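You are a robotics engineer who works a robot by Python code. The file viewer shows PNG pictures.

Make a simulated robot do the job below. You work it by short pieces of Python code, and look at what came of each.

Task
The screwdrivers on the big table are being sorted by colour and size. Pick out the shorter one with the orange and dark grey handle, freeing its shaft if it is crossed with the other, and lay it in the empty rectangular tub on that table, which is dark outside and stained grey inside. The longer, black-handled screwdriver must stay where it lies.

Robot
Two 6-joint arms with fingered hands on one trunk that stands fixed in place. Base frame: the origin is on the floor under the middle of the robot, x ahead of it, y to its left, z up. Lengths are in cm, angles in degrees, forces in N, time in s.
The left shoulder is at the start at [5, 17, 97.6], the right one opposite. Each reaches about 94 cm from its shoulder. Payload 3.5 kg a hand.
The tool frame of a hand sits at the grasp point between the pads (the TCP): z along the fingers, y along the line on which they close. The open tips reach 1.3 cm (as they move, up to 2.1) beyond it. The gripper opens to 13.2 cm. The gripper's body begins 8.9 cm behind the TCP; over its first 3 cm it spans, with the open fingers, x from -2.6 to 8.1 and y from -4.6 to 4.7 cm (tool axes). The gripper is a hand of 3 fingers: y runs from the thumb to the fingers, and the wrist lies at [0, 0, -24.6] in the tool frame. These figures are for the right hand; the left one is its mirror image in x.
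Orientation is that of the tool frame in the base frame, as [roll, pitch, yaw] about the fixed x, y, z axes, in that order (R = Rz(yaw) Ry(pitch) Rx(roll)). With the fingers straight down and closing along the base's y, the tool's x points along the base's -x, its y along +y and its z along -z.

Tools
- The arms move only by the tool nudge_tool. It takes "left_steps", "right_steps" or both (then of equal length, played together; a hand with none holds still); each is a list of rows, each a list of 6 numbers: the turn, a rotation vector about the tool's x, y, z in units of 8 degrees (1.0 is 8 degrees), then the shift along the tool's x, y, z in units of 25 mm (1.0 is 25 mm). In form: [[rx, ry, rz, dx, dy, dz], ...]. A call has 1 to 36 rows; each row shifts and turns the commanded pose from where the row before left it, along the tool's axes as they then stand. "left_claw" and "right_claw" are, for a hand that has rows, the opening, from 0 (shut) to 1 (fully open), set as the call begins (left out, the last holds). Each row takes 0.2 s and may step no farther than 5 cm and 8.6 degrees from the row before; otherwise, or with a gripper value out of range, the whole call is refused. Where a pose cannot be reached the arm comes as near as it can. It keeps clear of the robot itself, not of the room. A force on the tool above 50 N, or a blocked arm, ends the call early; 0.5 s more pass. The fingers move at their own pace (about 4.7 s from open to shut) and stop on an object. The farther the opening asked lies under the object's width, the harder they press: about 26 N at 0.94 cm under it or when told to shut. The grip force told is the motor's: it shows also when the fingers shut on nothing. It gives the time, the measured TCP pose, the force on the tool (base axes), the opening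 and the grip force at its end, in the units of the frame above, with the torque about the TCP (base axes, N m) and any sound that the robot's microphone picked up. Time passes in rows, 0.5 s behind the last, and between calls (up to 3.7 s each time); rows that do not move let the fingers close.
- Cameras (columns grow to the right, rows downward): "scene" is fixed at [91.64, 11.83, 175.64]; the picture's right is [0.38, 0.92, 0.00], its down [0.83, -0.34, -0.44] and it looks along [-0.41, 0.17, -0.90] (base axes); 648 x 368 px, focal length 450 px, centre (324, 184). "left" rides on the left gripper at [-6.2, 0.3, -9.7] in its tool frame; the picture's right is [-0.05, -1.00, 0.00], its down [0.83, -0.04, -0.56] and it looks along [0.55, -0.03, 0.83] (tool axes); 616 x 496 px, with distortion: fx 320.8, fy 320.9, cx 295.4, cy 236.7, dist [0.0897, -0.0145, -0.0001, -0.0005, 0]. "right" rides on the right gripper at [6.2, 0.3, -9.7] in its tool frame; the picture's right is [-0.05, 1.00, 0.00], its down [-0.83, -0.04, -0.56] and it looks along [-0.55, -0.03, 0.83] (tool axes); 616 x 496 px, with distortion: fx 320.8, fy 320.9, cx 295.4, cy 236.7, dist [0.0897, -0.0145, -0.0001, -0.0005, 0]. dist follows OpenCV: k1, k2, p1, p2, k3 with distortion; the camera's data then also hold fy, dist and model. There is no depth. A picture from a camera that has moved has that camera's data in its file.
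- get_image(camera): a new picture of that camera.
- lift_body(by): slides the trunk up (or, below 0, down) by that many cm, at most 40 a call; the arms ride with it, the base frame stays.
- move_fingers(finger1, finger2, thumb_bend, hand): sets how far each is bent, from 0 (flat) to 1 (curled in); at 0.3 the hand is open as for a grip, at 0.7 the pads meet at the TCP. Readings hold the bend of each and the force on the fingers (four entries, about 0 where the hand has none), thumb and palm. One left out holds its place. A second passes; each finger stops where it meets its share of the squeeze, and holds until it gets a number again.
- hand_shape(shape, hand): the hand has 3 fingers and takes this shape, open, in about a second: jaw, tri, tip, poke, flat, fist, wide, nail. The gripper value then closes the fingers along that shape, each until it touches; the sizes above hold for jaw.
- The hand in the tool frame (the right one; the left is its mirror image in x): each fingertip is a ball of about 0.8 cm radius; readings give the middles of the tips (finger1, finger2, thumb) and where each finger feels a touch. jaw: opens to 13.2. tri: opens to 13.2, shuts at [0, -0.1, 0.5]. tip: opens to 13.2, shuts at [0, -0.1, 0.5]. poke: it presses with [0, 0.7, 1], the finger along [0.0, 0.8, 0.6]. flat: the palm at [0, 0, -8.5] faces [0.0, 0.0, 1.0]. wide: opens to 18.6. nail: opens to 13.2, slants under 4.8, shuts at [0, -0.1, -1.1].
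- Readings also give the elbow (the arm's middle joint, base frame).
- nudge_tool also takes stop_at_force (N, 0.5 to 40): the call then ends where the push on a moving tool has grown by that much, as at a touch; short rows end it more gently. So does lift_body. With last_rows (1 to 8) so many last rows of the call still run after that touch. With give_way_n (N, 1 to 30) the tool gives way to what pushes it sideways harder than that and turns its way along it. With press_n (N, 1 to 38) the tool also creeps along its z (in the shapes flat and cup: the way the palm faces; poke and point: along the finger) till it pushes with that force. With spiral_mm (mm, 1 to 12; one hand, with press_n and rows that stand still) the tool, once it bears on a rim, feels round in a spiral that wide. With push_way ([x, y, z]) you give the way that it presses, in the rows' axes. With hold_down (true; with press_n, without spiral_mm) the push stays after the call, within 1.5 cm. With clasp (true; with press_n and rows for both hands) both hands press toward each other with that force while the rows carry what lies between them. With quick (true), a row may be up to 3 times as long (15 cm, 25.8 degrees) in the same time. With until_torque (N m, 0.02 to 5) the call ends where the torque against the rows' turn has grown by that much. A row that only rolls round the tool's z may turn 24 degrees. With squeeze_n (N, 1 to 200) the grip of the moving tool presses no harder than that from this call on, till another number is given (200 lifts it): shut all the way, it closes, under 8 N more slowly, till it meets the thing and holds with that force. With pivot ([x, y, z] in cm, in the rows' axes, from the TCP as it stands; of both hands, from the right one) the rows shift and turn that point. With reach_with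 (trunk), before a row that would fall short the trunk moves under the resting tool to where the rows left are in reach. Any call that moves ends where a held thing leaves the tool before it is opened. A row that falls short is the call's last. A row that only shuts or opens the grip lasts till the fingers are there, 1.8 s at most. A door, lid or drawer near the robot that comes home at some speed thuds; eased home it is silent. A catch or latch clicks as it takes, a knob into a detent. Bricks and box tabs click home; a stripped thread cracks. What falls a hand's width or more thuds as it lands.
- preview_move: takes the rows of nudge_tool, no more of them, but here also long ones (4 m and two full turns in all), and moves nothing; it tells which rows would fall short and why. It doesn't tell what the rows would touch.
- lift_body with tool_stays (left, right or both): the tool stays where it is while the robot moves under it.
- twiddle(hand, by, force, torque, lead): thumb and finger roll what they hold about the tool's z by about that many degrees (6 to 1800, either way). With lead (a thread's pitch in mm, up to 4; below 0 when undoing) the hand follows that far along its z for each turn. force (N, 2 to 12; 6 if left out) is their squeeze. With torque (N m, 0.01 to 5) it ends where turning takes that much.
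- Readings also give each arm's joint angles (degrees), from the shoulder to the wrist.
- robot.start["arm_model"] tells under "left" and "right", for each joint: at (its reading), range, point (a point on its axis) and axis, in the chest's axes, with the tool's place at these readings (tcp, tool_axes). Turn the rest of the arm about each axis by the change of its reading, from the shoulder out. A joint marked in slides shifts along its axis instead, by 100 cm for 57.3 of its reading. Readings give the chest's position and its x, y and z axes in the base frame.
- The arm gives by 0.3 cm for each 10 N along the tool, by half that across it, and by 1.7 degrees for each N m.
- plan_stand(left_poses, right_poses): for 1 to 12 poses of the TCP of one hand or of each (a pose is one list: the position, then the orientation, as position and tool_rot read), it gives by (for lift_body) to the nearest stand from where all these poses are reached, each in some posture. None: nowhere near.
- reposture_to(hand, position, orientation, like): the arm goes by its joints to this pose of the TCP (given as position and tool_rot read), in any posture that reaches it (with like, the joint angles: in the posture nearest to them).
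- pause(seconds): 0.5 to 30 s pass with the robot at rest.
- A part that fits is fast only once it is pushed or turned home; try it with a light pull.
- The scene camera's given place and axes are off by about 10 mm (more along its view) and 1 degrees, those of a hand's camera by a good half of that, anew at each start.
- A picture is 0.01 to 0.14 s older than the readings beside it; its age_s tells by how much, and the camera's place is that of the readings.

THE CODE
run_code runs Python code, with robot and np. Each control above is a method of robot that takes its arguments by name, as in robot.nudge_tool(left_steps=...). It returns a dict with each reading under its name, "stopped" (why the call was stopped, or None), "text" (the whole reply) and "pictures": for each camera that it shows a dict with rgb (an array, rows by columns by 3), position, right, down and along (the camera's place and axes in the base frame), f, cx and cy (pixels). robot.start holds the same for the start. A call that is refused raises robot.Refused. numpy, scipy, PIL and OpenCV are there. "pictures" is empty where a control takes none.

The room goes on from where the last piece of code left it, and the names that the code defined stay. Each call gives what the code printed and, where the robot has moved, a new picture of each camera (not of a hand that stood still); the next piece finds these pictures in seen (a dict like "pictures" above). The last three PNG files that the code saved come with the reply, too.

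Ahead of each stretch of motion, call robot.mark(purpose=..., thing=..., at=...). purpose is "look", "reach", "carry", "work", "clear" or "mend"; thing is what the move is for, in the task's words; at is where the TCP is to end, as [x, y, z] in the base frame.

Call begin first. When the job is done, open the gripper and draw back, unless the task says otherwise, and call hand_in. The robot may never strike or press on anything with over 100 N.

Request:
begin()

```text
The code runs in /workdir/runs/start0.
time_s: 0.0
left_position: [54.56, 4.52, 50.8]
left_tool_rot: [180.0, 0.1, -180.0]
left_ft_force: [0.4, 1.0, 0.6]
left_torque: [-0.01, 0.0, 0.0]
left_opening: 13.18
left_grip_force: 0.0
left_shape: jaw
left_bend: [0.3, 0.3, 0.3]
left_finger forces: [0.0, 0.1, 0.0, 0.0, 0.1, 0.0]
left_fingertips: [[-1.15, 7.39, 0.56], [1.17, 7.45, 0.46], [0.0, -7.49, 0.44]]
left_joint angles: [-14.3, 66.6, 0.0, 7.9, 0.0, -66.6, 104.3]
left_elbow: [45.67, 6.87, 79.57]
right_position: [44.04, -17.0, 89.28]
right_tool_rot: [180.0, 0.0, 180.0]
right_ft_force: [0.1, 0.5, 0.7]
right_torque: [-0.01, -0.01, -0.01]
right_opening: 13.21
right_grip_force: 0.0
right_shape: jaw
right_bend: [0.3, 0.3, 0.3]
right_finger forces: [0.0, 0.0, 0.1, 0.0, 0.1, 0.0]
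right_fingertips: [[1.13, 7.36, 0.44], [-1.18, 7.43, 0.49], [-0.01, -7.56, 0.37]]
right_joint angles: [0.0, 112.9, 0.0, 0.2, 0.0, -112.9, -90.0]
right_elbow: [34.58, -16.99, 110.42]
trunk travel left (down, up): [-46.1, 24.9]
chest position: [0.05, -0.01, 97.49]
chest axes: [[1.0, 0.0, 0.0], [0.0, 1.0, 0.0001], [0.0, -0.0001, 1.0]]
at 0 s; pictures: scene, right, left
```

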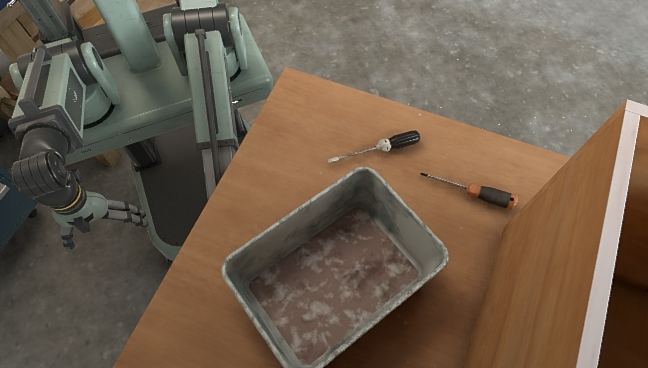

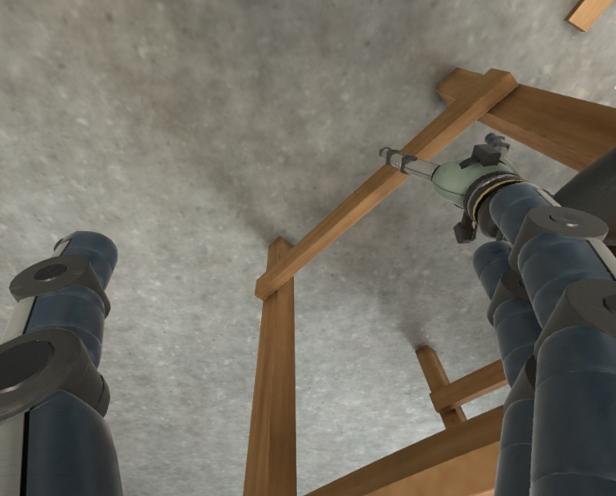

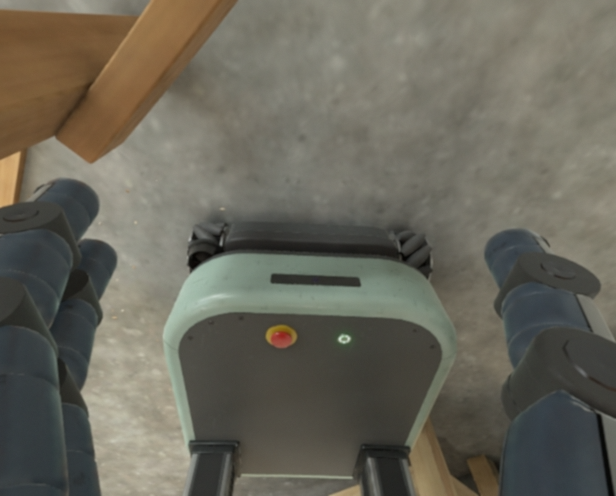

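```python
from PIL import Image
import json
s=robot.start
for k,v in s.items():
    if k not in('pictures','text'): print(k,v)
for n,p in s['pictures'].items():
    print(n,{k:(v if k!='rgb' else v.shape) for k,v in p.items()})
im=Image.fromarray(s['pictures']['scene']['rgb'])
im.resize((1944,1104),Image.LANCZOS).save('scene0.png')
im.crop((300,100,560,240)).resize((1560,840),Image.LANCZOS).save('crop0.png')
```

```text
stopped None
time_s 0.0
left_position [54.56, 4.52, 50.8]
left_tool_rot [180.0, 0.1, -180.0]
left_ft_force [0.4, 1.0, 0.6]
left_torque [-0.01, 0.0, 0.0]
left_opening 13.18
left_grip_force 0.0
left_shape jaw
left_bend [0.3, 0.3, 0.3]
left_finger forces [0.0, 0.1, 0.0, 0.0, 0.1, 0.0]
left_fingertips [[-1.15, 7.39, 0.56], [1.17, 7.45, 0.46], [0.0, -7.49, 0.44]]
left_joint angles [-14.3, 66.6, 0.0, 7.9, 0.0, -66.6, 104.3]
left_elbow [45.67, 6.87, 79.57]
right_position [44.04, -17.0, 89.28]
right_tool_rot [180.0, 0.0, 180.0]
right_ft_force [0.1, 0.5, 0.7]
right_torque [-0.01, -0.01, -0.01]
right_opening 13.21
right_grip_force 0.0
right_shape jaw
right_bend [0.3, 0.3, 0.3]
right_finger forces [0.0, 0.0, 0.1, 0.0, 0.1, 0.0]
right_fingertips [[1.13, 7.36, 0.44], [-1.18, 7.43, 0.49], [-0.01, -7.56, 0.37]]
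right_joint angles [0.0, 112.9, 0.0, 0.2, 0.0, -112.9, -90.0]
right_elbow [34.58, -16.99, 110.42]
trunk travel left (down, up) [-46.1, 24.9]
chest position [0.05, -0.01, 97.49]
chest axes [[1.0, 0.0, 0.0], [0.0, 1.0, 0.0001], [0.0, -0.0001, 1.0]]
arm_model {'left': {'at': [-14.32, 66.59, 0.01, 7.86, 0.0, -66.59, 104.32], 'range': [[-107.0, 107.0], [38.0, 138.0], [0.0, 0.0], [0.0, 16.0], [-164.0, 164.0], [-115.0, 115.0], [-172.0, 172.0]], 'point': [[5.0, 17.01, -12.93], [5.0, 17.01, 0.07], [31.67, 10.2, -11.85], [45.65, 6.63, -18.1], [45.65, 6.63, -18.1], [54.54, 4.36, -22.07], [54.54, 4.36, -28.57]], 'axis': [[0.0, 0.0001, 1.0], [-0.2473, -0.9689, 0.0001], [0.0, 0.0, 0.0], [0.8892, -0.227, -0.3973], [-0.8892, 0.227, 0.3973], [-0.2474, -0.9689, 0.0001], [0.0, 0.0001, 1.0]], 'slides': [False, False, False, True, False, False, False], 'tcp': [54.54, 4.36, -46.7], 'tool_axes': [[-1.0, -0.0001, 0.0], [-0.0001, 1.0, -0.0001], [0.0, -0.0001, -1.0]]}, 'right': {'at': [0.0, 112.89, 0.0, 0.23, 0.0, -112.89, -89.99], 'range': [[-107.0, 107.0], [38.0, 138.0], [0.0, 0.0], [0.0, 16.0], [-164.0, 164.0], [-115.0, 115.0], [-172.0, 172.0]], 'point': [[5.0, -16.99, -12.93], [5.0, -16.99, 0.07], [32.64, -16.98, 11.74], [34.85, -16.98, 12.68], [34.85, -16.98, 12.68], [44.06, -16.98, 16.56], [44.06, -16.99, 10.06]], 'axis': [[0.0, -0.0001, -1.0], [0.0, -1.0, 0.0001], [0.0, 0.0, 0.0], [0.9213, 0.0001, 0.389], [0.9213, 0.0001, 0.389], [0.0, -1.0, 0.0002], [0.0001, -0.0002, -1.0]], 'slides': [False, False, False, True, False, False, False], 'tcp': [44.06, -16.99, -8.07], 'tool_axes': [[-1.0, 0.0001, -0.0001], [0.0001, 1.0, -0.0002], [0.0001, -0.0002, -1.0]]}}
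scene {'position': array([ 91.64,  11.83, 175.64]), 'right': array([0.3836, 0.9235, 0.    ]), 'down': array([ 0.8287, -0.3443, -0.4413]), 'along': array([-0.4076,  0.1693, -0.8973]), 'f': 449.7, 'cx': 324.0, 'cy': 184.0, 'age_s': 0.031, 'rgb': (368, 648, 3)}
right {'position': array([ 37.89, -16.74,  99.1 ]), 'right': array([0.0539, 0.9985, 0.0032]), 'down': array([ 0.8303, -0.0465,  0.5553]), 'along': array([ 0.5546, -0.0272, -0.8316]), 'f': 320.8, 'cx': 295.4, 'cy': 236.7, 'fy': 320.9, 'dist': array([ 0.0897, -0.0145, -0.0001, -0.0005,  0.    ]), 'model': 'radial', 'age_s': 0.026, 'rgb': (496, 616, 3)}
left {'position': array([60.68,  4.7 , 60.37]), 'right': array([ 5.260e-02, -9.986e-01, -9.000e-04]), 'down': array([-0.8307, -0.0443,  0.555 ]), 'along': array([-0.5543, -0.0284, -0.8318]), 'f': 320.8, 'cx': 295.4, 'cy': 236.7, 'fy': 320.9, 'dist': array([ 0.0897, -0.0145, -0.0001, -0.0005,  0.    ]), 'model': 'radial', 'age_s': 0.019, 'rgb': (496, 616, 3)}
at 0 s; pictures: scene0.png, crop0.png
```

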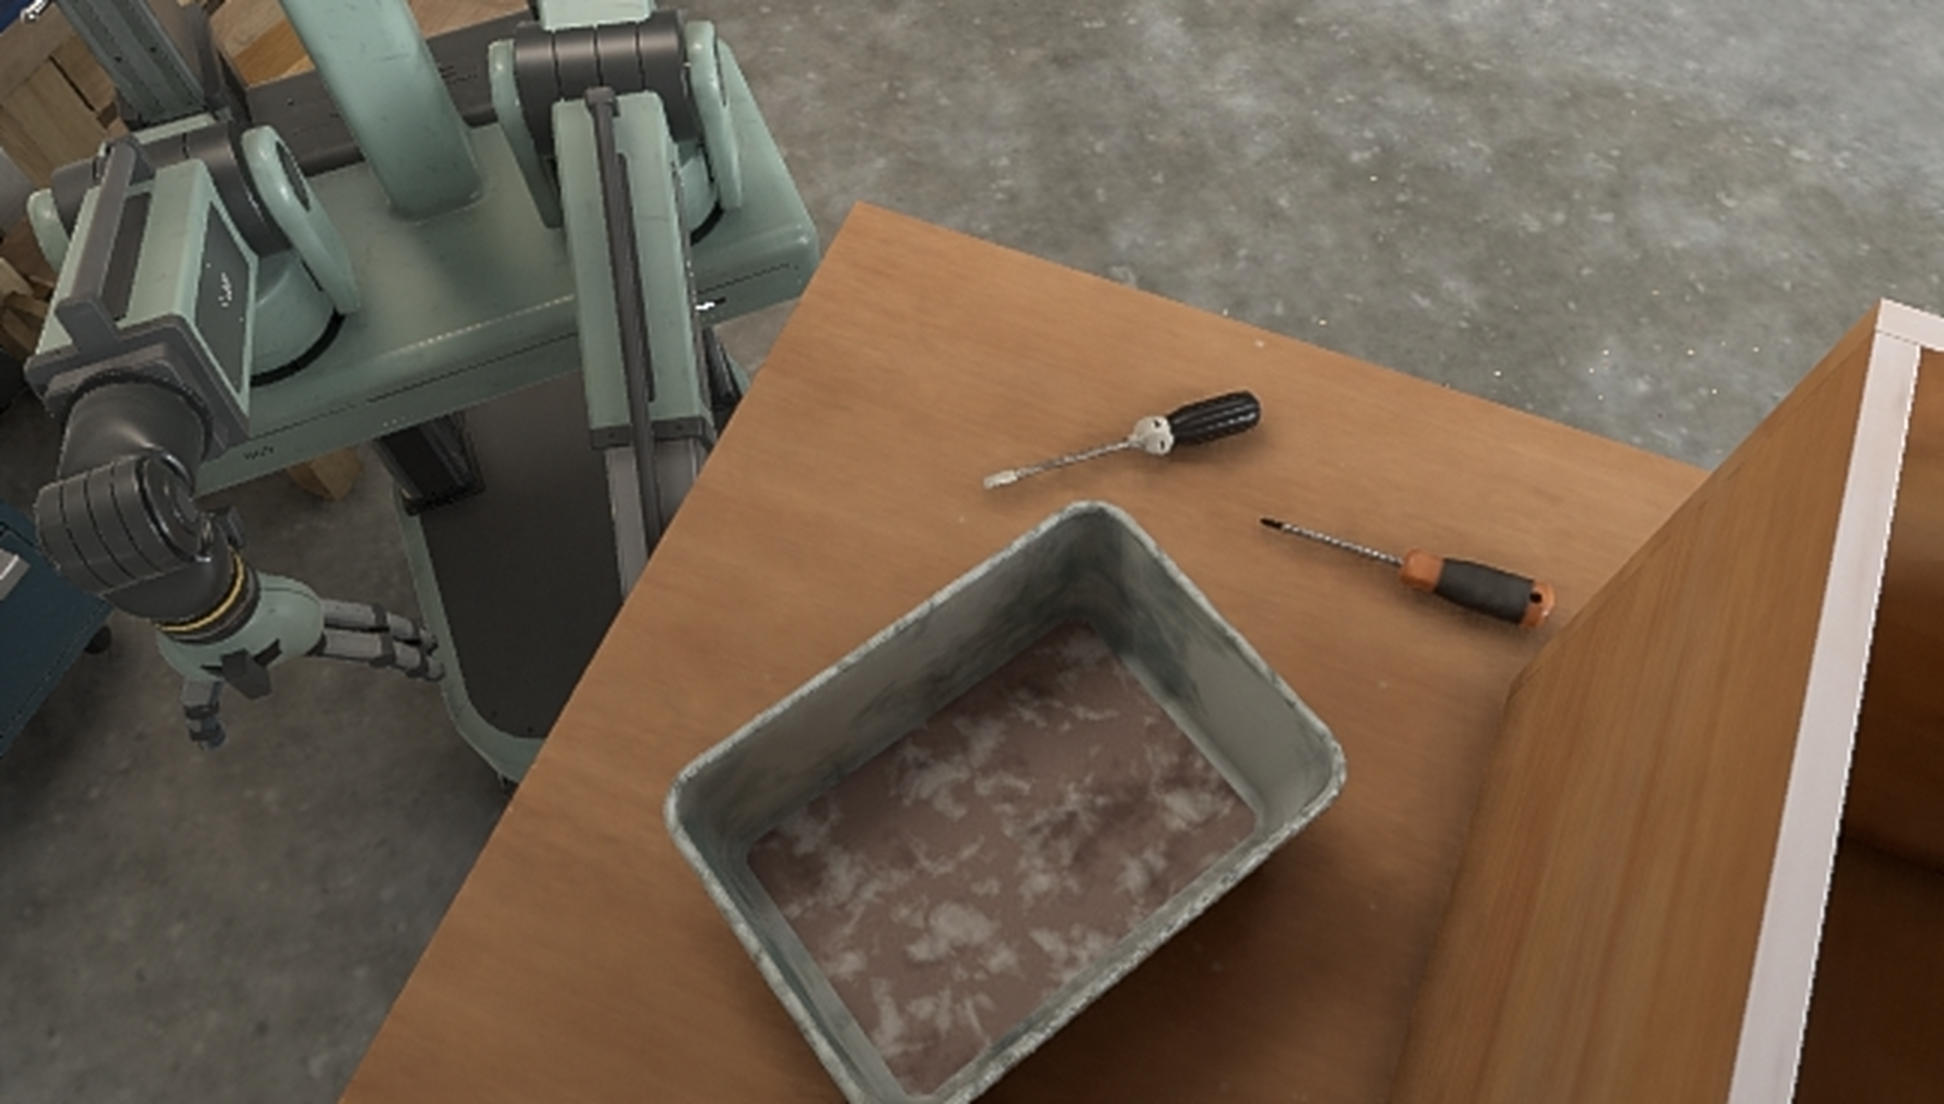

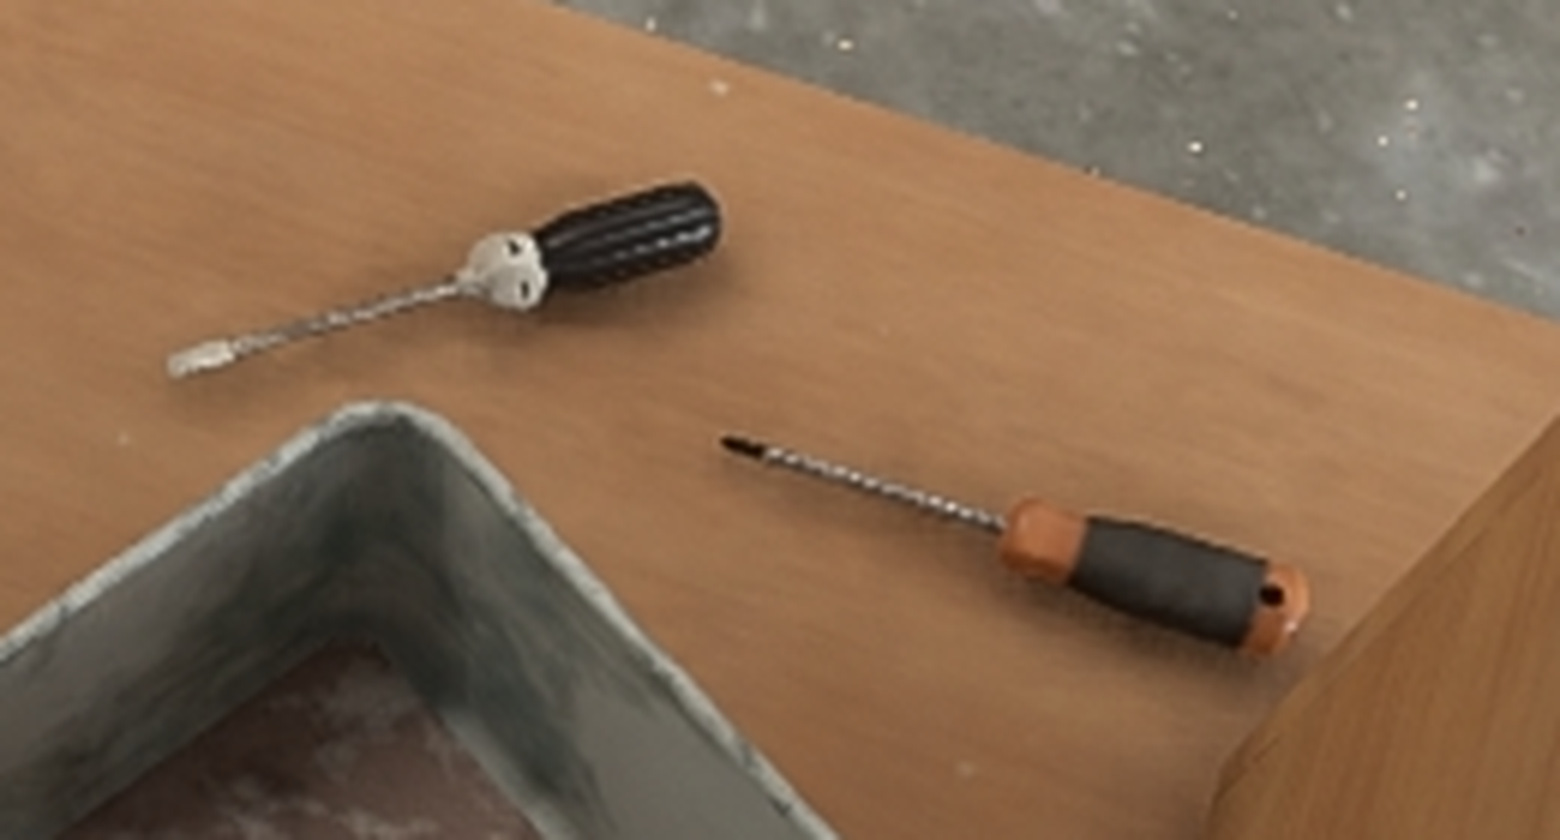

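```python
import cv2
from scipy.spatial.transform import Rotation as Rot
def ray(p,u,v):
    K=np.array([[p['f'],0,p['cx']],[0,p.get('fy',p['f']),p['cy']],[0,0,1.]])
    d=p.get('dist',np.zeros(5))
    x,y=cv2.undistortPoints(np.array([[[u,v]]],float),K,np.array(d,float)).ravel()
    r=p['along']+x*p['right']+y*p['down']
    return r/np.linalg.norm(r)
def onz(p,u,v,z):
    r=ray(p,u,v); t=(z-p['position'][2])/r[2]
    return p['position']+t*r
def proj(p,X):
    X=np.atleast_2d(X)-p['position']
    c=np.stack([X@p['right'],X@p['down'],X@p['along']],1)
    K=np.array([[p['f'],0,p['cx']],[0,p.get('fy',p['f']),p['cy']],[0,0,1.]])
    return cv2.projectPoints(c,np.zeros(3),np.zeros(3),K,np.array(p.get('dist',np.zeros(5)),float))[0].reshape(-1,2)
P0=s['pictures']; S=P0['scene']
np.set_printoptions(precision=2,suppress=True)
for z in (70,75,80,85,90,95,100,105):
    print(z,[onz(S,*uv,z)[:2] for uv in [(286.5,67),(113,368),(570,157),(420,173.5),(518,202),(503,230),(464,368)]])
for uv in [(281,240),(455,72),(425,347)]:
    print(uv,onz(P0['right'],*uv,0))
for n in('right','left'):
    Image.fromarray(P0[n]['rgb']).resize((1540,1240),Image.LANCZOS).save(n+'0.png')
```

```text
70 [array([ 3.19, 36.38]), array([ 67.28, -27.85]), array([61.61, 96.16]), array([50.54, 56.43]), array([67.52, 75.78]), array([72.57, 68.06]), array([96.63, 42.79])]
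75 [array([ 7.37, 35.22]), array([ 68.44, -25.97]), array([63.03, 92.17]), array([52.49, 54.32]), array([68.66, 72.76]), array([73.47, 65.4 ]), array([96.39, 41.33])]
80 [array([11.56, 34.06]), array([ 69.59, -24.1 ]), array([64.46, 88.18]), array([54.43, 52.21]), array([69.8 , 69.73]), array([74.37, 62.74]), array([96.16, 39.86])]
85 [array([15.74, 32.9 ]), array([ 70.74, -22.22]), array([65.88, 84.19]), array([56.38, 50.1 ]), array([70.94, 66.7 ]), array([75.28, 60.08]), array([95.92, 38.4 ])]
90 [array([19.93, 31.73]), array([ 71.89, -20.34]), array([67.3, 80.2]), array([58.32, 47.99]), array([72.08, 63.68]), array([76.18, 57.42]), array([95.68, 36.93])]
95 [array([24.12, 30.57]), array([ 73.05, -18.46]), array([68.72, 76.2 ]), array([60.27, 45.88]), array([73.22, 60.65]), array([77.08, 54.76]), array([95.45, 35.47])]
100 [array([28.3 , 29.41]), array([ 74.2 , -16.58]), array([70.14, 72.21]), array([62.21, 43.76]), array([74.37, 57.62]), array([77.98, 52.09]), array([95.21, 34.  ])]
105 [array([32.49, 28.25]), array([ 75.35, -14.7 ]), array([71.56, 68.22]), array([64.16, 41.65]), array([75.51, 54.6 ]), array([78.89, 49.43]), array([94.98, 32.54])]
(281, 240) [105.16 -25.44   0.  ]
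(455, 72) [53.17 25.81  0.  ]
(425, 347) [169.52  37.42   0.  ]
at 0 s; pictures: right0.png, left0.png
```

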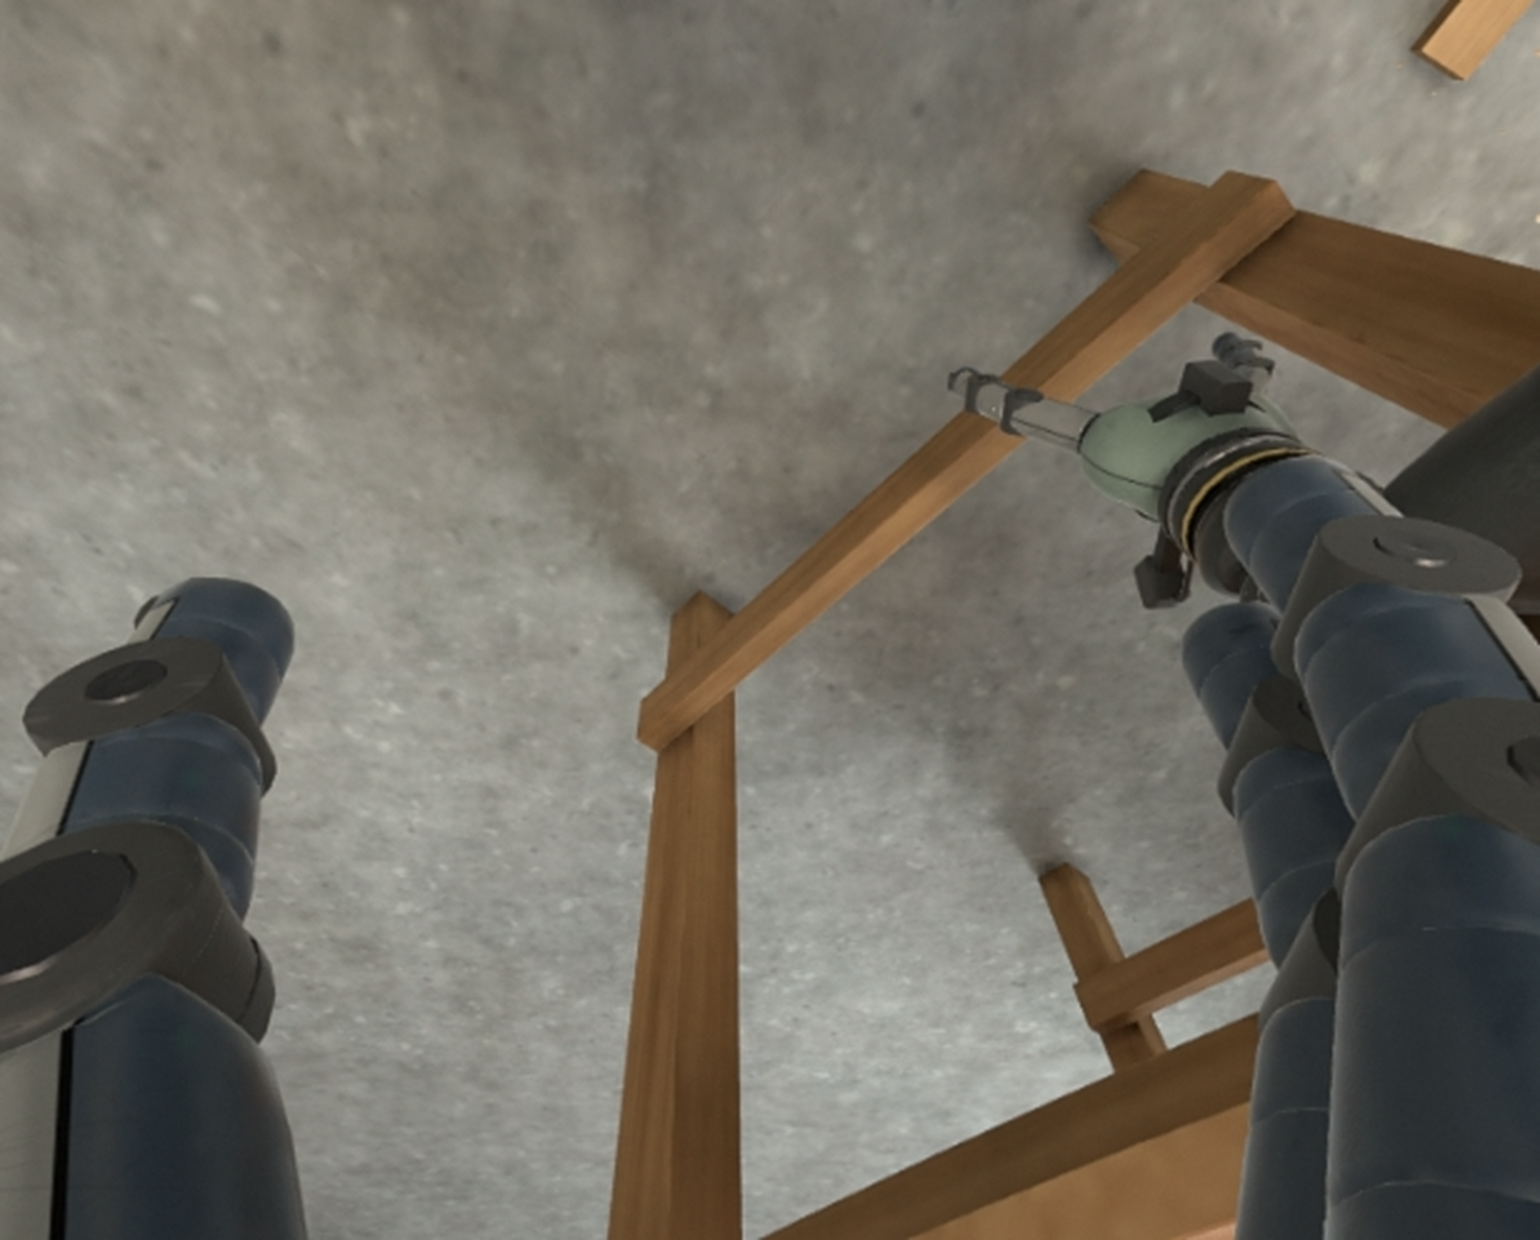

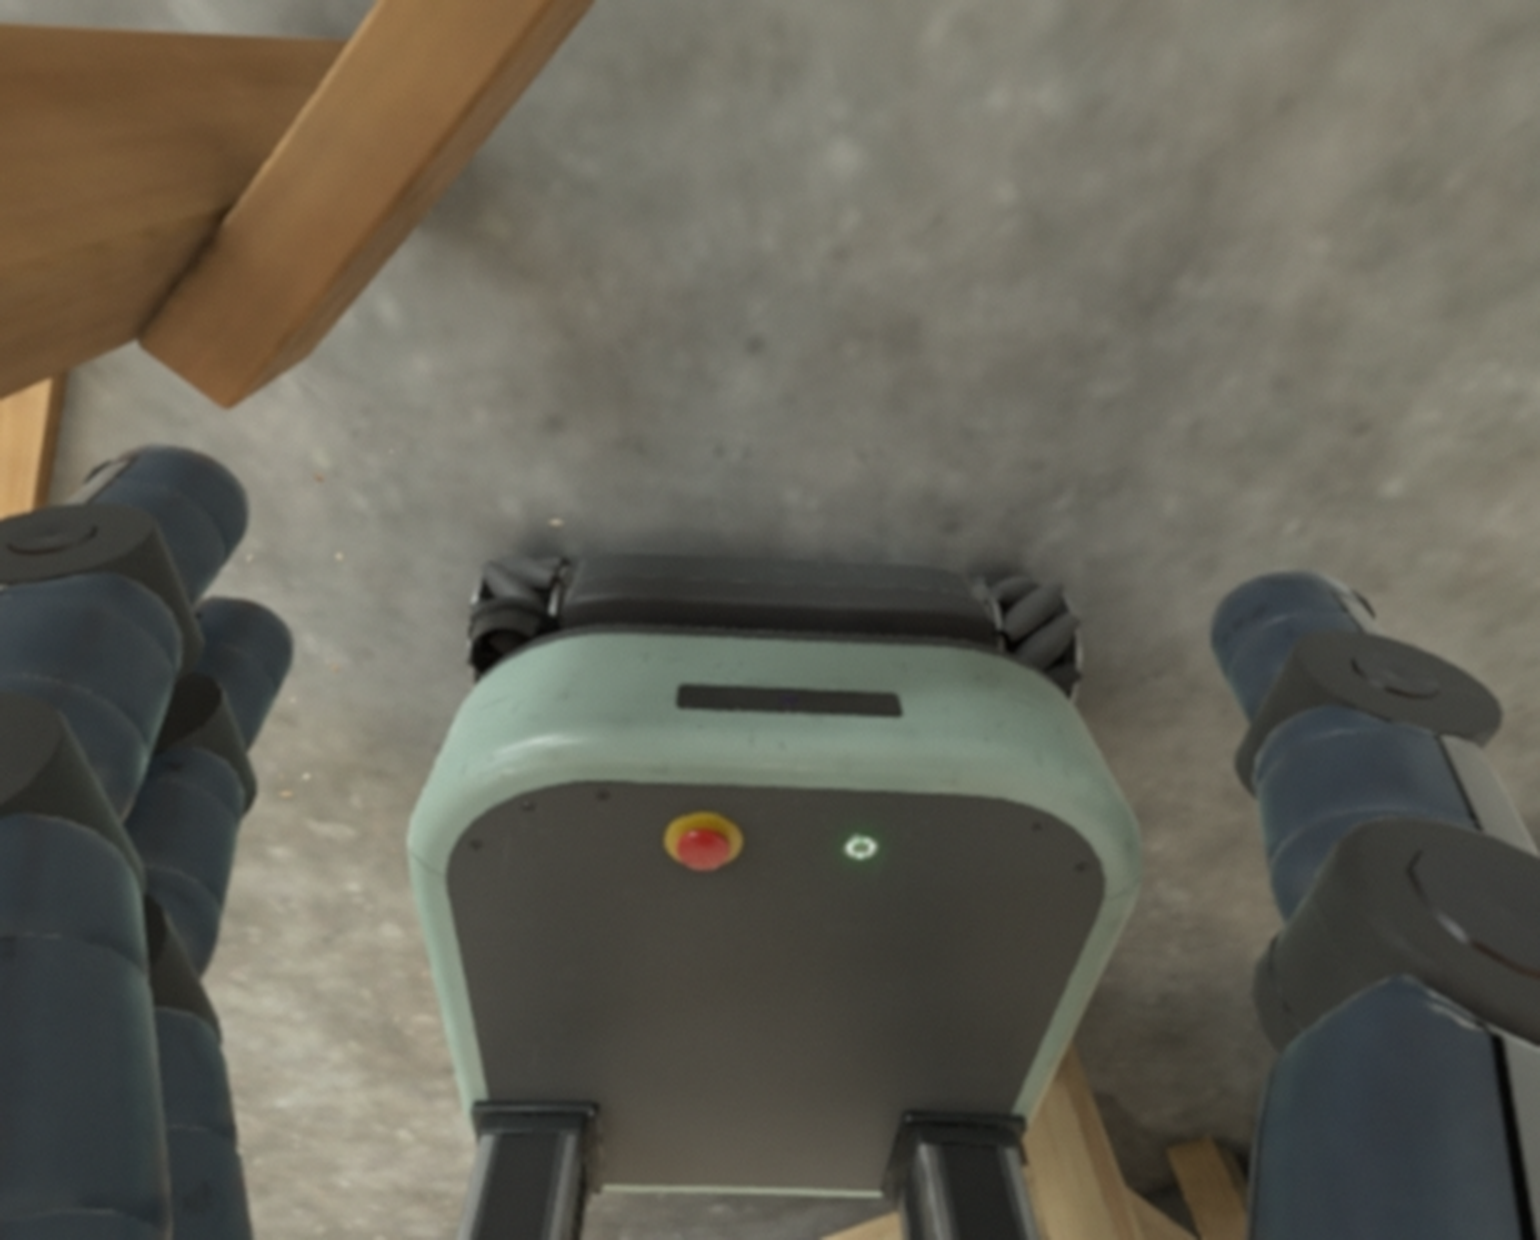

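```python
Rr=P0['right'];L=P0['left']
def plane(p,a,b):
    n=np.cross(ray(p,*a),ray(p,*b));return n/np.linalg.norm(n)
def hdir(n):
    d=np.cross(n,[0,0,1]);return d/np.linalg.norm(d)
k=2.5
for nm,a,b in [('beam low',(760,1240),(1258,1012)),('beam 2',(905,1240),(1252,1100)),('beam3',(1185,1240),(1238,1222)),('stretch',(655,752),(1295,212)),('stretch2',(640,700),(1228,172))]:
    n=plane(Rr,np.array(a)/k,np.array(b)/k);print(nm,n,hdir(n),ray(Rr,*(np.array(a)/k)),ray(Rr,*(np.array(b)/k)))
print(hdir(plane(S,(286.5,67),(113,368))),hdir(plane(S,(286.5,67),(570,157))))
Image.fromarray(Rr['rgb']).crop((280,330,616,496)).resize((1680,830),Image.LANCZOS).save('a.png')
Image.fromarray(Rr['rgb']).crop((416,40,616,300)).resize((1000,1300),Image.LANCZOS).save('b.png')
```

```text
beam low [0.31 0.32 0.89] [ 0.72 -0.7   0.  ] [ 0.95 -0.03 -0.32] [ 0.78  0.44 -0.43]
beam 2 [0.28 0.28 0.92] [ 0.72 -0.7   0.  ] [ 0.94  0.11 -0.32] [ 0.83  0.42 -0.38]
beam3 [0.23 0.24 0.94] [ 0.73 -0.68  0.  ] [ 0.89  0.34 -0.3 ] [ 0.87  0.38 -0.31]
stretch [0.62 0.61 0.49] [ 0.7  -0.71  0.  ] [ 0.7  -0.14 -0.7 ] [ 0.17  0.51 -0.84]
stretch2 [0.64 0.63 0.43] [ 0.7  -0.71  0.  ] [ 0.65 -0.15 -0.75] [ 0.14  0.46 -0.88]
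[-0.71  0.71  0.  ] [-0.7  -0.72  0.  ]
at 0 s; pictures: a.png, b.png
```

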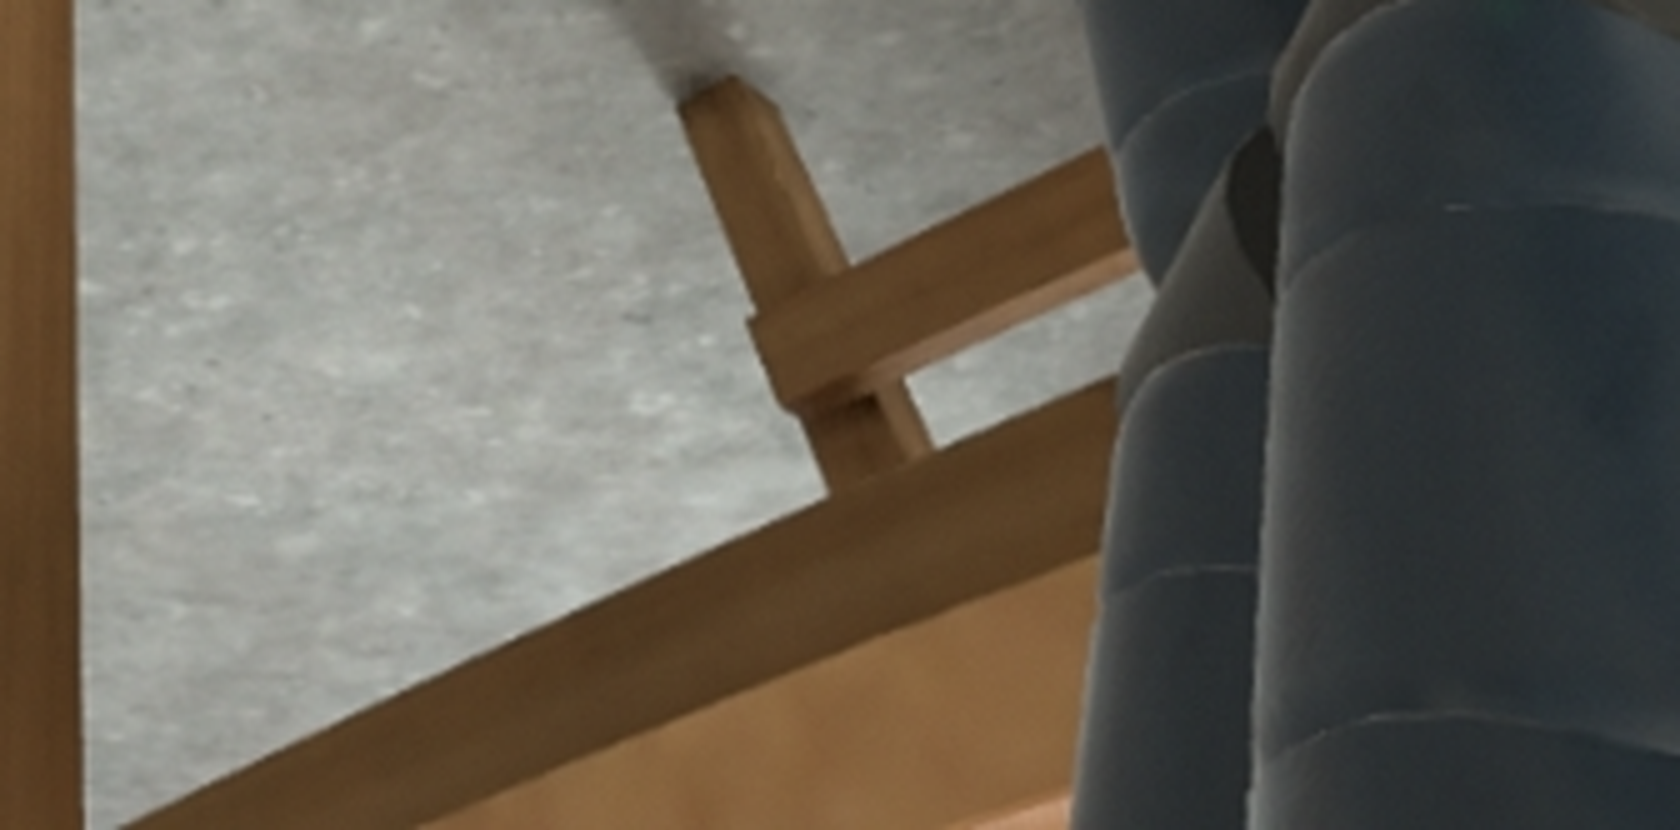

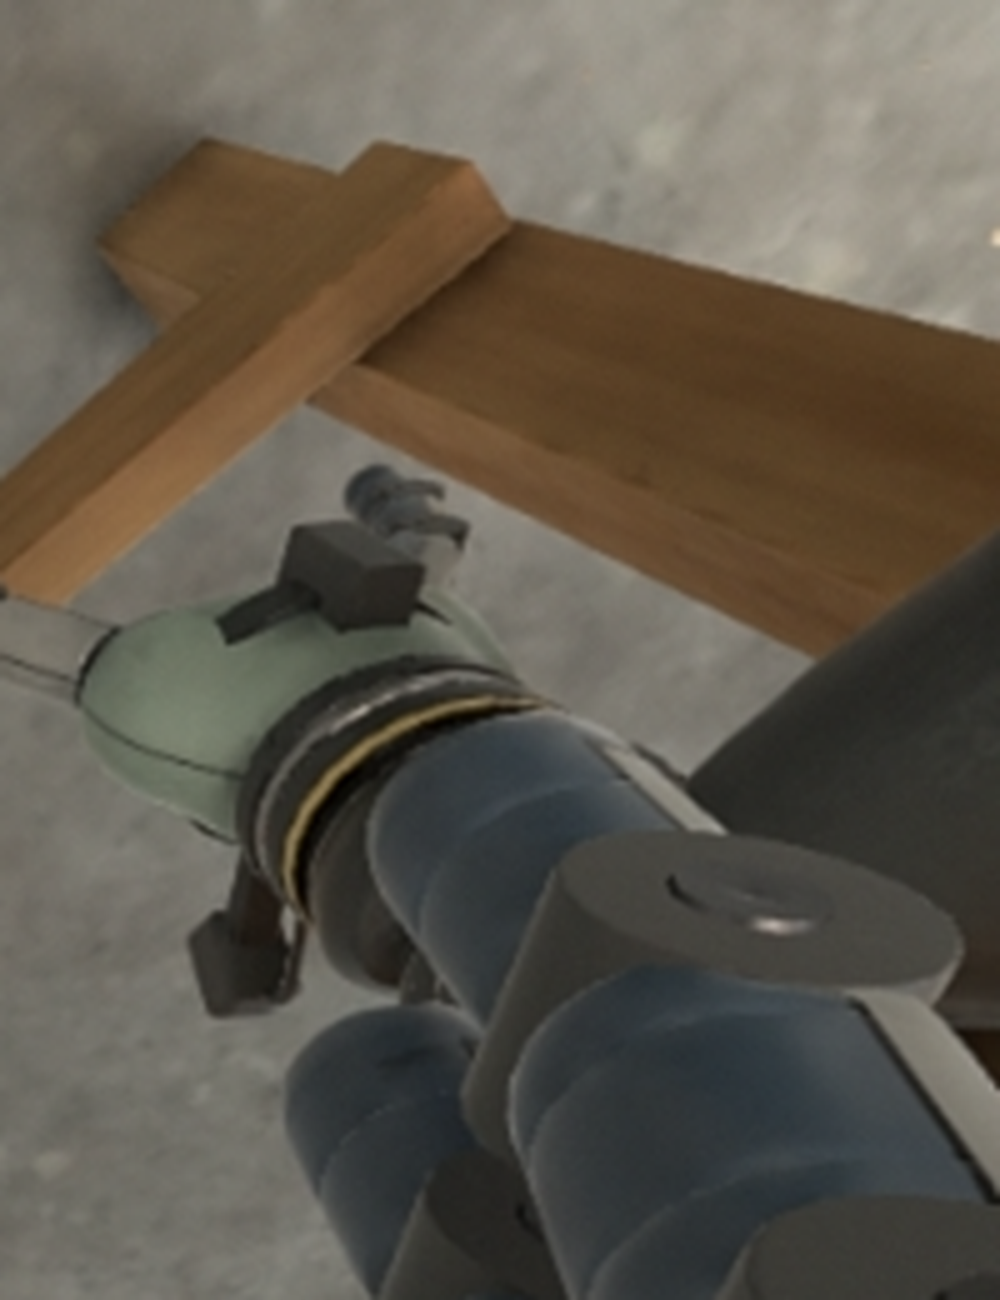

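```python
from PIL import ImageDraw
U=np.array([0.7071,0.7071,0]);W=np.array([0.7071,-0.7071,0])
def uw(X): return np.array([X@U,X@W,X[2]])
zt=91.5
for nm,uv,z in [('corner',(286.5,67),zt),('edge',(113,368),zt),('side',(570,157),zt),('tip',(420,173.5),zt+1),('butt',(518,202),zt+1.5),('neck',(467,187.5),zt+1.5),('cab0',(503,230),zt),('cab1',(464,368),zt),
   ('btip',(328,161),zt+1),('bbutt',(420,135),zt+1.5),('plat',(272,80),82),('plat',(272,80),85),('cart',(33,213),0)]:
    X=onz(S,*uv,z);print(nm,X,uw(X))
bot=[(361,205),(421,275),(248,285),(306,367)]
B=np.array([onz(S,*b,zt+.4) for b in bot]);print(B,B.mean(0))
rim=[(364,162),(453,256),(218,266)]
for z in(100,103,106,109,112):
    Q=np.array([onz(S,*b,z) for b in rim]);print(z,Q[:,:2].ravel(),(Q[1]+Q[2])/2)
for z in (120,125,130,135,140): print(z,onz(S,627,100,z))
print(proj(Rr,[L['position'],[54.56,4.52,50.8],[54.56,4.52,75.4],[54.56,4.52,62]]))
print(proj(S,[Rr['position'],[44.04,-17,89.28],[44.04,-17,113.9],[44.04,-24.5,88.9],[45.2,-9.6,88.8],[5,17,97.5],[5,-17,97.5]]))
Image.fromarray(S['rgb']).crop((0,100,180,270)).resize((1260,1190),Image.LANCZOS).save('a.png')
```

```text
corner [21.19 31.39 91.5 ] [37.17 -7.21 91.5 ]
edge [ 72.24 -19.78  91.5 ] [37.1  65.06 91.5 ]
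side [67.72 79.   91.5 ] [103.75  -7.97  91.5 ]
tip [59.3  46.93 92.5 ] [75.11  8.74 92.5 ]
butt [72.77 61.86 93.  ] [95.2   7.71 93.  ]
neck [66.03 54.06 93.  ] [84.91  8.46 93.  ]
cab0 [76.45 56.62 91.5 ] [94.09 14.02 91.5 ]
cab1 [95.61 36.49 91.5 ] [93.41 41.8  91.5 ]
btip [49.19 30.38 92.5 ] [56.26 13.31 92.5 ]
bbutt [51.16 51.14 93.  ] [72.33  0.01 93.  ]
plat [15.86 28.57 82.  ] [31.41 -8.99 82.  ]
plat [18.28 28.03 85.  ] [32.75 -6.89 85.  ]
cart [-22.65 -73.64   0.  ] [-68.09  36.06   0.  ]
[[60.86 32.74 91.9 ]
 [78.3  37.19 91.9 ]
 [67.58  6.44 91.9 ]
 [84.97 11.23 91.9 ]] [72.93 21.9  91.9 ]
100 [55.88 35.   78.76 41.45 64.8   3.23] [ 71.78  22.34 100.  ]
103 [57.3  34.08 79.27 40.28 65.87  3.57] [ 72.57  21.93 103.  ]
106 [58.72 33.17 79.78 39.1  66.93  3.91] [ 73.35  21.51 106.  ]
109 [60.13 32.25 80.29 37.93 68.    4.25] [ 74.14  21.09 109.  ]
112 [61.55 31.33 80.8  36.75 69.06  4.59] [ 74.93  20.67 112.  ]
120 [ 70.89  70.27 120.  ]
125 [ 72.75  65.02 125.  ]
130 [ 74.62  59.77 130.  ]
135 [ 76.48  54.51 135.  ]
140 [ 78.35  49.26 140.  ]
[[462.15 210.15]
 [443.15 142.7 ]
 [556.59 233.03]
 [479.17 171.94]]
[[ 77.5  179.13]
 [104.63 225.99]
 [ 35.32 169.37]
 [ 68.2  239.99]
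 [142.6  218.81]
 [203.6   18.62]
 [ 56.28  61.5 ]]
at 0 s; pictures: a.png
```

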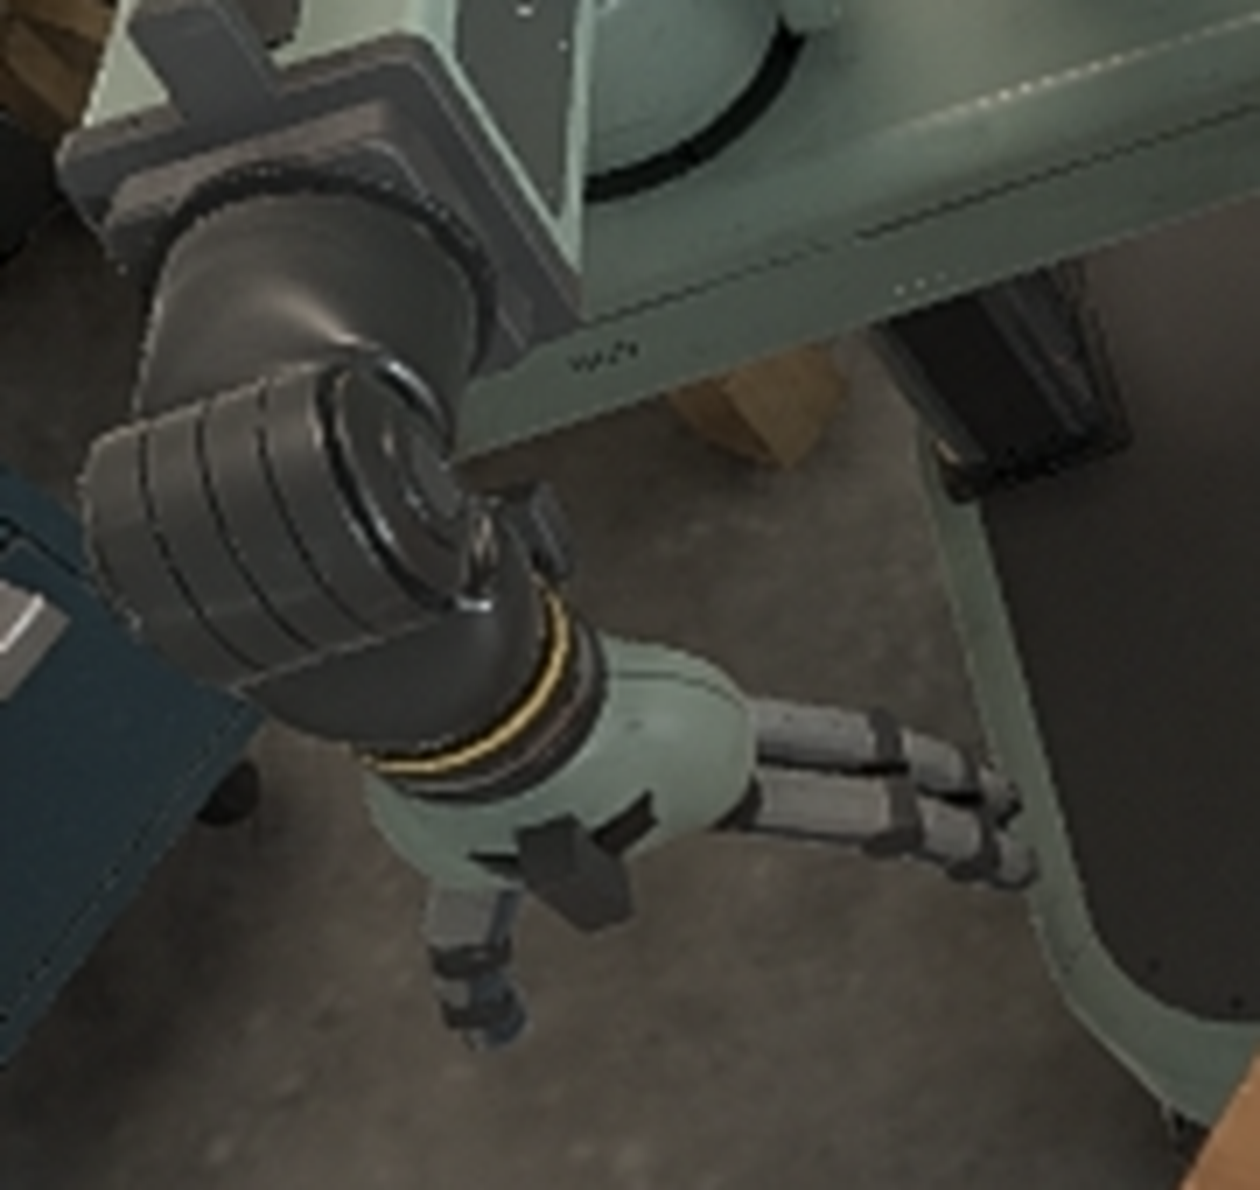

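```python
from scipy.interpolate import PchipInterpolator, CubicSpline
from scipy.spatial.transform import Slerp
def Rm(rpy): return Rot.from_euler('xyz',rpy,degrees=True)
def pose(r,h): return np.array(r[h+'_position'],float),Rm(r[h+'_tool_rot'])
def toolR(az,t):
    # left hand: -x_tool towards azimuth az, fingers leaning by t towards az
    return Rot.from_euler('z',az,degrees=True)*Rot.from_euler('y',-t,degrees=True)*Rm([180,0,180])
def ease(n,a=0.25):
    t=(np.arange(n)+.5)/n
    v=np.minimum(1,np.minimum(t,1-t)/a); v=np.sin(v*np.pi/2)
    return np.r_[0,np.cumsum(v)/v.sum()]
def curve(pts,it=4):
    P=np.array(pts,float)
    for _ in range(it):
        if len(P)<3: break
        Q=[P[0]]
        for a,b in zip(P[:-1],P[1:]): Q+= [.75*a+.25*b,.25*a+.75*b]
        P=np.array(Q+[P[-1]])
    return P
def path(pts,R0,R1,n,turn=(0,1)):
    P=curve(pts); d=np.r_[0,np.cumsum(np.linalg.norm(np.diff(P,axis=0),axis=1))]
    e=ease(n); X=np.stack([np.interp(e*d[-1],d,P[:,i]) for i in range(3)],1)
    f=np.clip((e-turn[0])/(turn[1]-turn[0]),0,1)
    Rs=Slerp([0,1],Rot.concatenate([R0,R1]))(f)
    return X,Rs
def rows(X,Rs):
    out=[]
    for i in range(len(X)-1):
        rv=(Rs[i].inv()*Rs[i+1]).as_rotvec(degrees=True)/8
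        d=Rs[i].inv().apply(X[i+1]-X[i])/2.5
        out.append([float(x) for x in np.r_[rv,d]])
    return out
pl,Rl=pose(s,'left');pr,Rr_=pose(s,'right')
XL,RL=path([pl,[42,-5.5,51],[39.5,-8,62],[39.5,-8,91]],Rl,Rl,20)
XR,RR=path([pr,[41.6,-31.5,89.3]],Rr_,Rr_,9)
rl=rows(XL,RL); rr=rows(XR,RR)+[[0]*6]*11
for x in XL: print(x,uw(x)[0].round(1),np.linalg.norm(x+[0,0,24.6]-np.array([5,17,97.56])).round(1))
print(np.abs(rl).max(0))
print(robot.preview_move(left_steps=rl,right_steps=rr)['text'])
def P6(p,R): return [float(x) for x in list(p)+list(R.as_euler('xyz',degrees=True))]
for t in (15,17,19,21):
    print(t,robot.plan_stand(left_poses=[P6([69.4,57.9,93.4],toolR(47,t)),P6([66,54,110],toolR(47,t)),P6([72,26,112],toolR(90,t)),P6([72,26,94],toolR(90,t))])['text'])
```

```text
[54.56  4.52 50.8 ] 41.8 55.7
[54.15  4.19 50.81] 41.3 55.4
[52.96  3.25 50.83] 39.7 54.6
[51.12  1.77 50.85] 37.4 53.4
[48.79 -0.09 50.89] 34.4 51.9
[46.22 -2.14 51.1 ] 31.2 50.4
[43.73 -4.17 52.03] 28.0 48.9
[41.72 -5.86 54.04] 25.4 47.2
[40.64 -6.86 57.01] 23.9 45.8
[40.15 -7.35 60.28] 23.2 44.6
[39.85 -7.65 63.6 ] 22.8 43.7
[39.67 -7.83 66.94] 22.5 43.1
[39.57 -7.93 70.28] 22.4 42.7
[39.51 -7.99 73.62] 22.3 42.6
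[39.5  -8.   76.97] 22.3 42.8
[39.5  -8.   80.31] 22.3 43.2
[39.5  -8.   83.61] 22.3 43.9
[39.5  -8.   86.59] 22.3 44.7
[39.5  -8.   88.96] 22.3 45.5
[39.5  -8.   90.48] 22.3 46.1
[39.5 -8.  91. ] 22.3 46.3
[0.   0.   0.   1.03 0.82 1.34]
right hand would fall short: row 3 (row 3: joint 3, 5 at its end (1 is at the shoulder); short by 2.1 cm and 0.0 degrees; another posture of the arm reaches the last pose; with reach_with the robot looks for a place from which the rows are in reach)
left fingertips at the last pose, as now bent (base frame): [[40.8, -0.8, 90.5], [38.4, -0.8, 90.5], [39.6, -15.7, 90.6]]
right fingertips at the last pose, as now bent (base frame): [[40.4, -24.1, 88.9], [42.8, -24.1, 88.9], [41.6, -39.0, 89.0]]
15 by: None
17 by: None
19 by: None
21 by: None
at 0 s; pictures: scene
```

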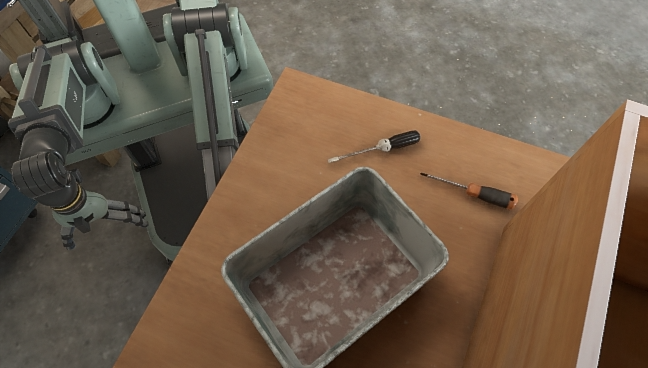

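```python
from scipy.optimize import least_squares
AM=s['arm_model']['left']
def fk(q,cz):
    p=np.array(AM['tcp'],float);R=Rot.from_matrix(np.array(AM['tool_axes']).T)
    for i in range(6,-1,-1):
        a=np.array(AM['axis'][i],float)
        if np.linalg.norm(a)==0: continue
        a/=np.linalg.norm(a); d=q[i]-AM['at'][i]
        if AM['slides'][i]: p=p+a*d*100/57.3
        else:
            T=Rot.from_rotvec(a*d,degrees=True);c=np.array(AM['point'][i]);p=c+T.apply(p-c);R=T*R
    return p+[0,0,cz],R
def ik(p,R,cz,q0=None):
    q0=np.array([20,90,0,10,0,-80,110.]) if q0 is None else q0
    def f(q):
        a,b=fk(q,cz);return np.r_[a-p,(b.inv()*R).as_rotvec(degrees=True),q[2]]
    return least_squares(f,q0).x
for t in (17,19,21,23):
    ps=[([69.4,57.9,93.4],47),([66,54,110],47),([71,26,112],76),([73,26,94],76)]
    for p,a in ps: print(t,p,ik(np.array(p),toolR(a,t),119.5))
    print(robot.plan_stand(left_poses=[P6(p,toolR(a,t)) for p,a in ps])['text'])
XR,RR=path([pr,[44.5,-31,87]],Rr_,Rr_,9)
rr=rows(XR,RR)+[[0]*6]*11
print(robot.preview_move(left_steps=rl,right_steps=rr)['text'])
```

```text
17 [69.4, 57.9, 93.4] [ 30.91  87.85   0.    15.69  -4.9  -71.54 106.97]
17 [66, 54, 110] [ 29.49 102.25   0.    13.72  -5.06 -86.01 107.13]
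17 [71, 26, 112] [  1.78 103.97  -0.    13.89 -16.55 -98.84 160.91]
17 [73, 26, 94] [  1.73  88.26   0.    13.94 -16.45 -83.79 165.41]
by: None
19 [69.4, 57.9, 93.4] [ 30.72  87.6   -0.    15.25  -5.6  -69.4  107.4 ]
19 [66, 54, 110] [ 29.27 102.17   0.    13.25  -5.72 -84.04 107.41]
19 [71, 26, 112] [  1.08 103.79  -0.    13.74 -18.52 -98.22 161.34]
19 [73, 26, 94] [  1.05  88.03   0.    13.82 -18.46 -83.28 166.36]
by: None
21 [69.4, 57.9, 93.4] [ 30.53  87.32   0.    14.81  -6.33 -67.24 107.88]
21 [66, 54, 110] [ 29.04 102.06  -0.    12.78  -6.41 -82.04 107.72]
21 [71, 26, 112] [  0.38 103.58   0.    13.58 -20.5  -97.63 161.79]
21 [73, 26, 94] [  0.37  87.76  -0.    13.7  -20.49 -82.8  167.33]
by: None
23 [69.4, 57.9, 93.4] [ 30.34  87.02  -0.    14.39  -7.1  -65.06 108.4 ]
23 [66, 54, 110] [ 28.82 101.91   0.    12.32  -7.11 -80.02 108.05]
23 [71, 26, 112] [ -0.31 103.35  -0.    13.43 -22.49 -97.04 162.27]
23 [73, 26, 94] [ -0.3   87.48   0.    13.6  -22.52 -82.36 168.32]
by: None
every row is in reach
left fingertips at the last pose, as now bent (base frame): [[40.8, -0.8, 90.5], [38.4, -0.8, 90.5], [39.6, -15.7, 90.6]]
right fingertips at the last pose, as now bent (base frame): [[43.3, -23.6, 86.6], [45.7, -23.6, 86.6], [44.5, -38.5, 86.7]]
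at 0 s; pictures: scene
```

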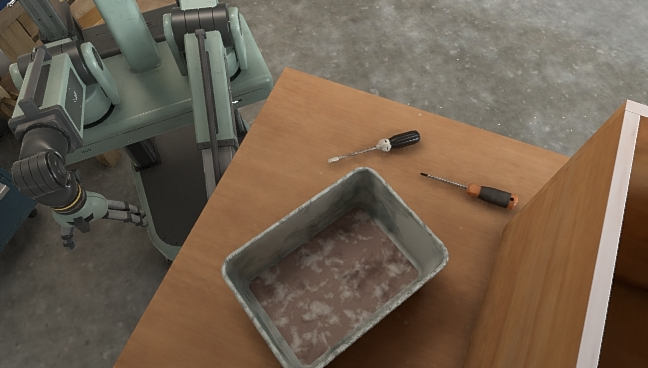

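```python
for t in (17,19,21,23,26,30):
    print(t,'grasp',robot.plan_stand(left_poses=[P6([69.4,57.9,93.4],toolR(47,t))])['text'],'pre',robot.plan_stand(left_poses=[P6([66,54,110],toolR(47,t))])['text'])
for a in (55,60,65,70,73,76):
    print(a,robot.plan_stand(left_poses=[P6([71,26,112],toolR(a,20))])['text'],robot.plan_stand(left_poses=[P6([74,26,94],toolR(a,20))])['text'])
```

```text
17 grasp by: None pre by: None
19 grasp by: None pre by: 20.0
21 grasp by: None pre by: 20.0
23 grasp by: None pre by: 20.0
26 grasp by: 20.0 pre by: 20.0
30 grasp by: 10.0 pre by: 20.0
55 by: 20.0 by: 20.0
60 by: 20.0 by: 20.0
65 by: 20.0 by: 20.0
70 by: 20.0 by: None
73 by: 20.0 by: None
76 by: None by: None
at 0 s; pictures: scene
```

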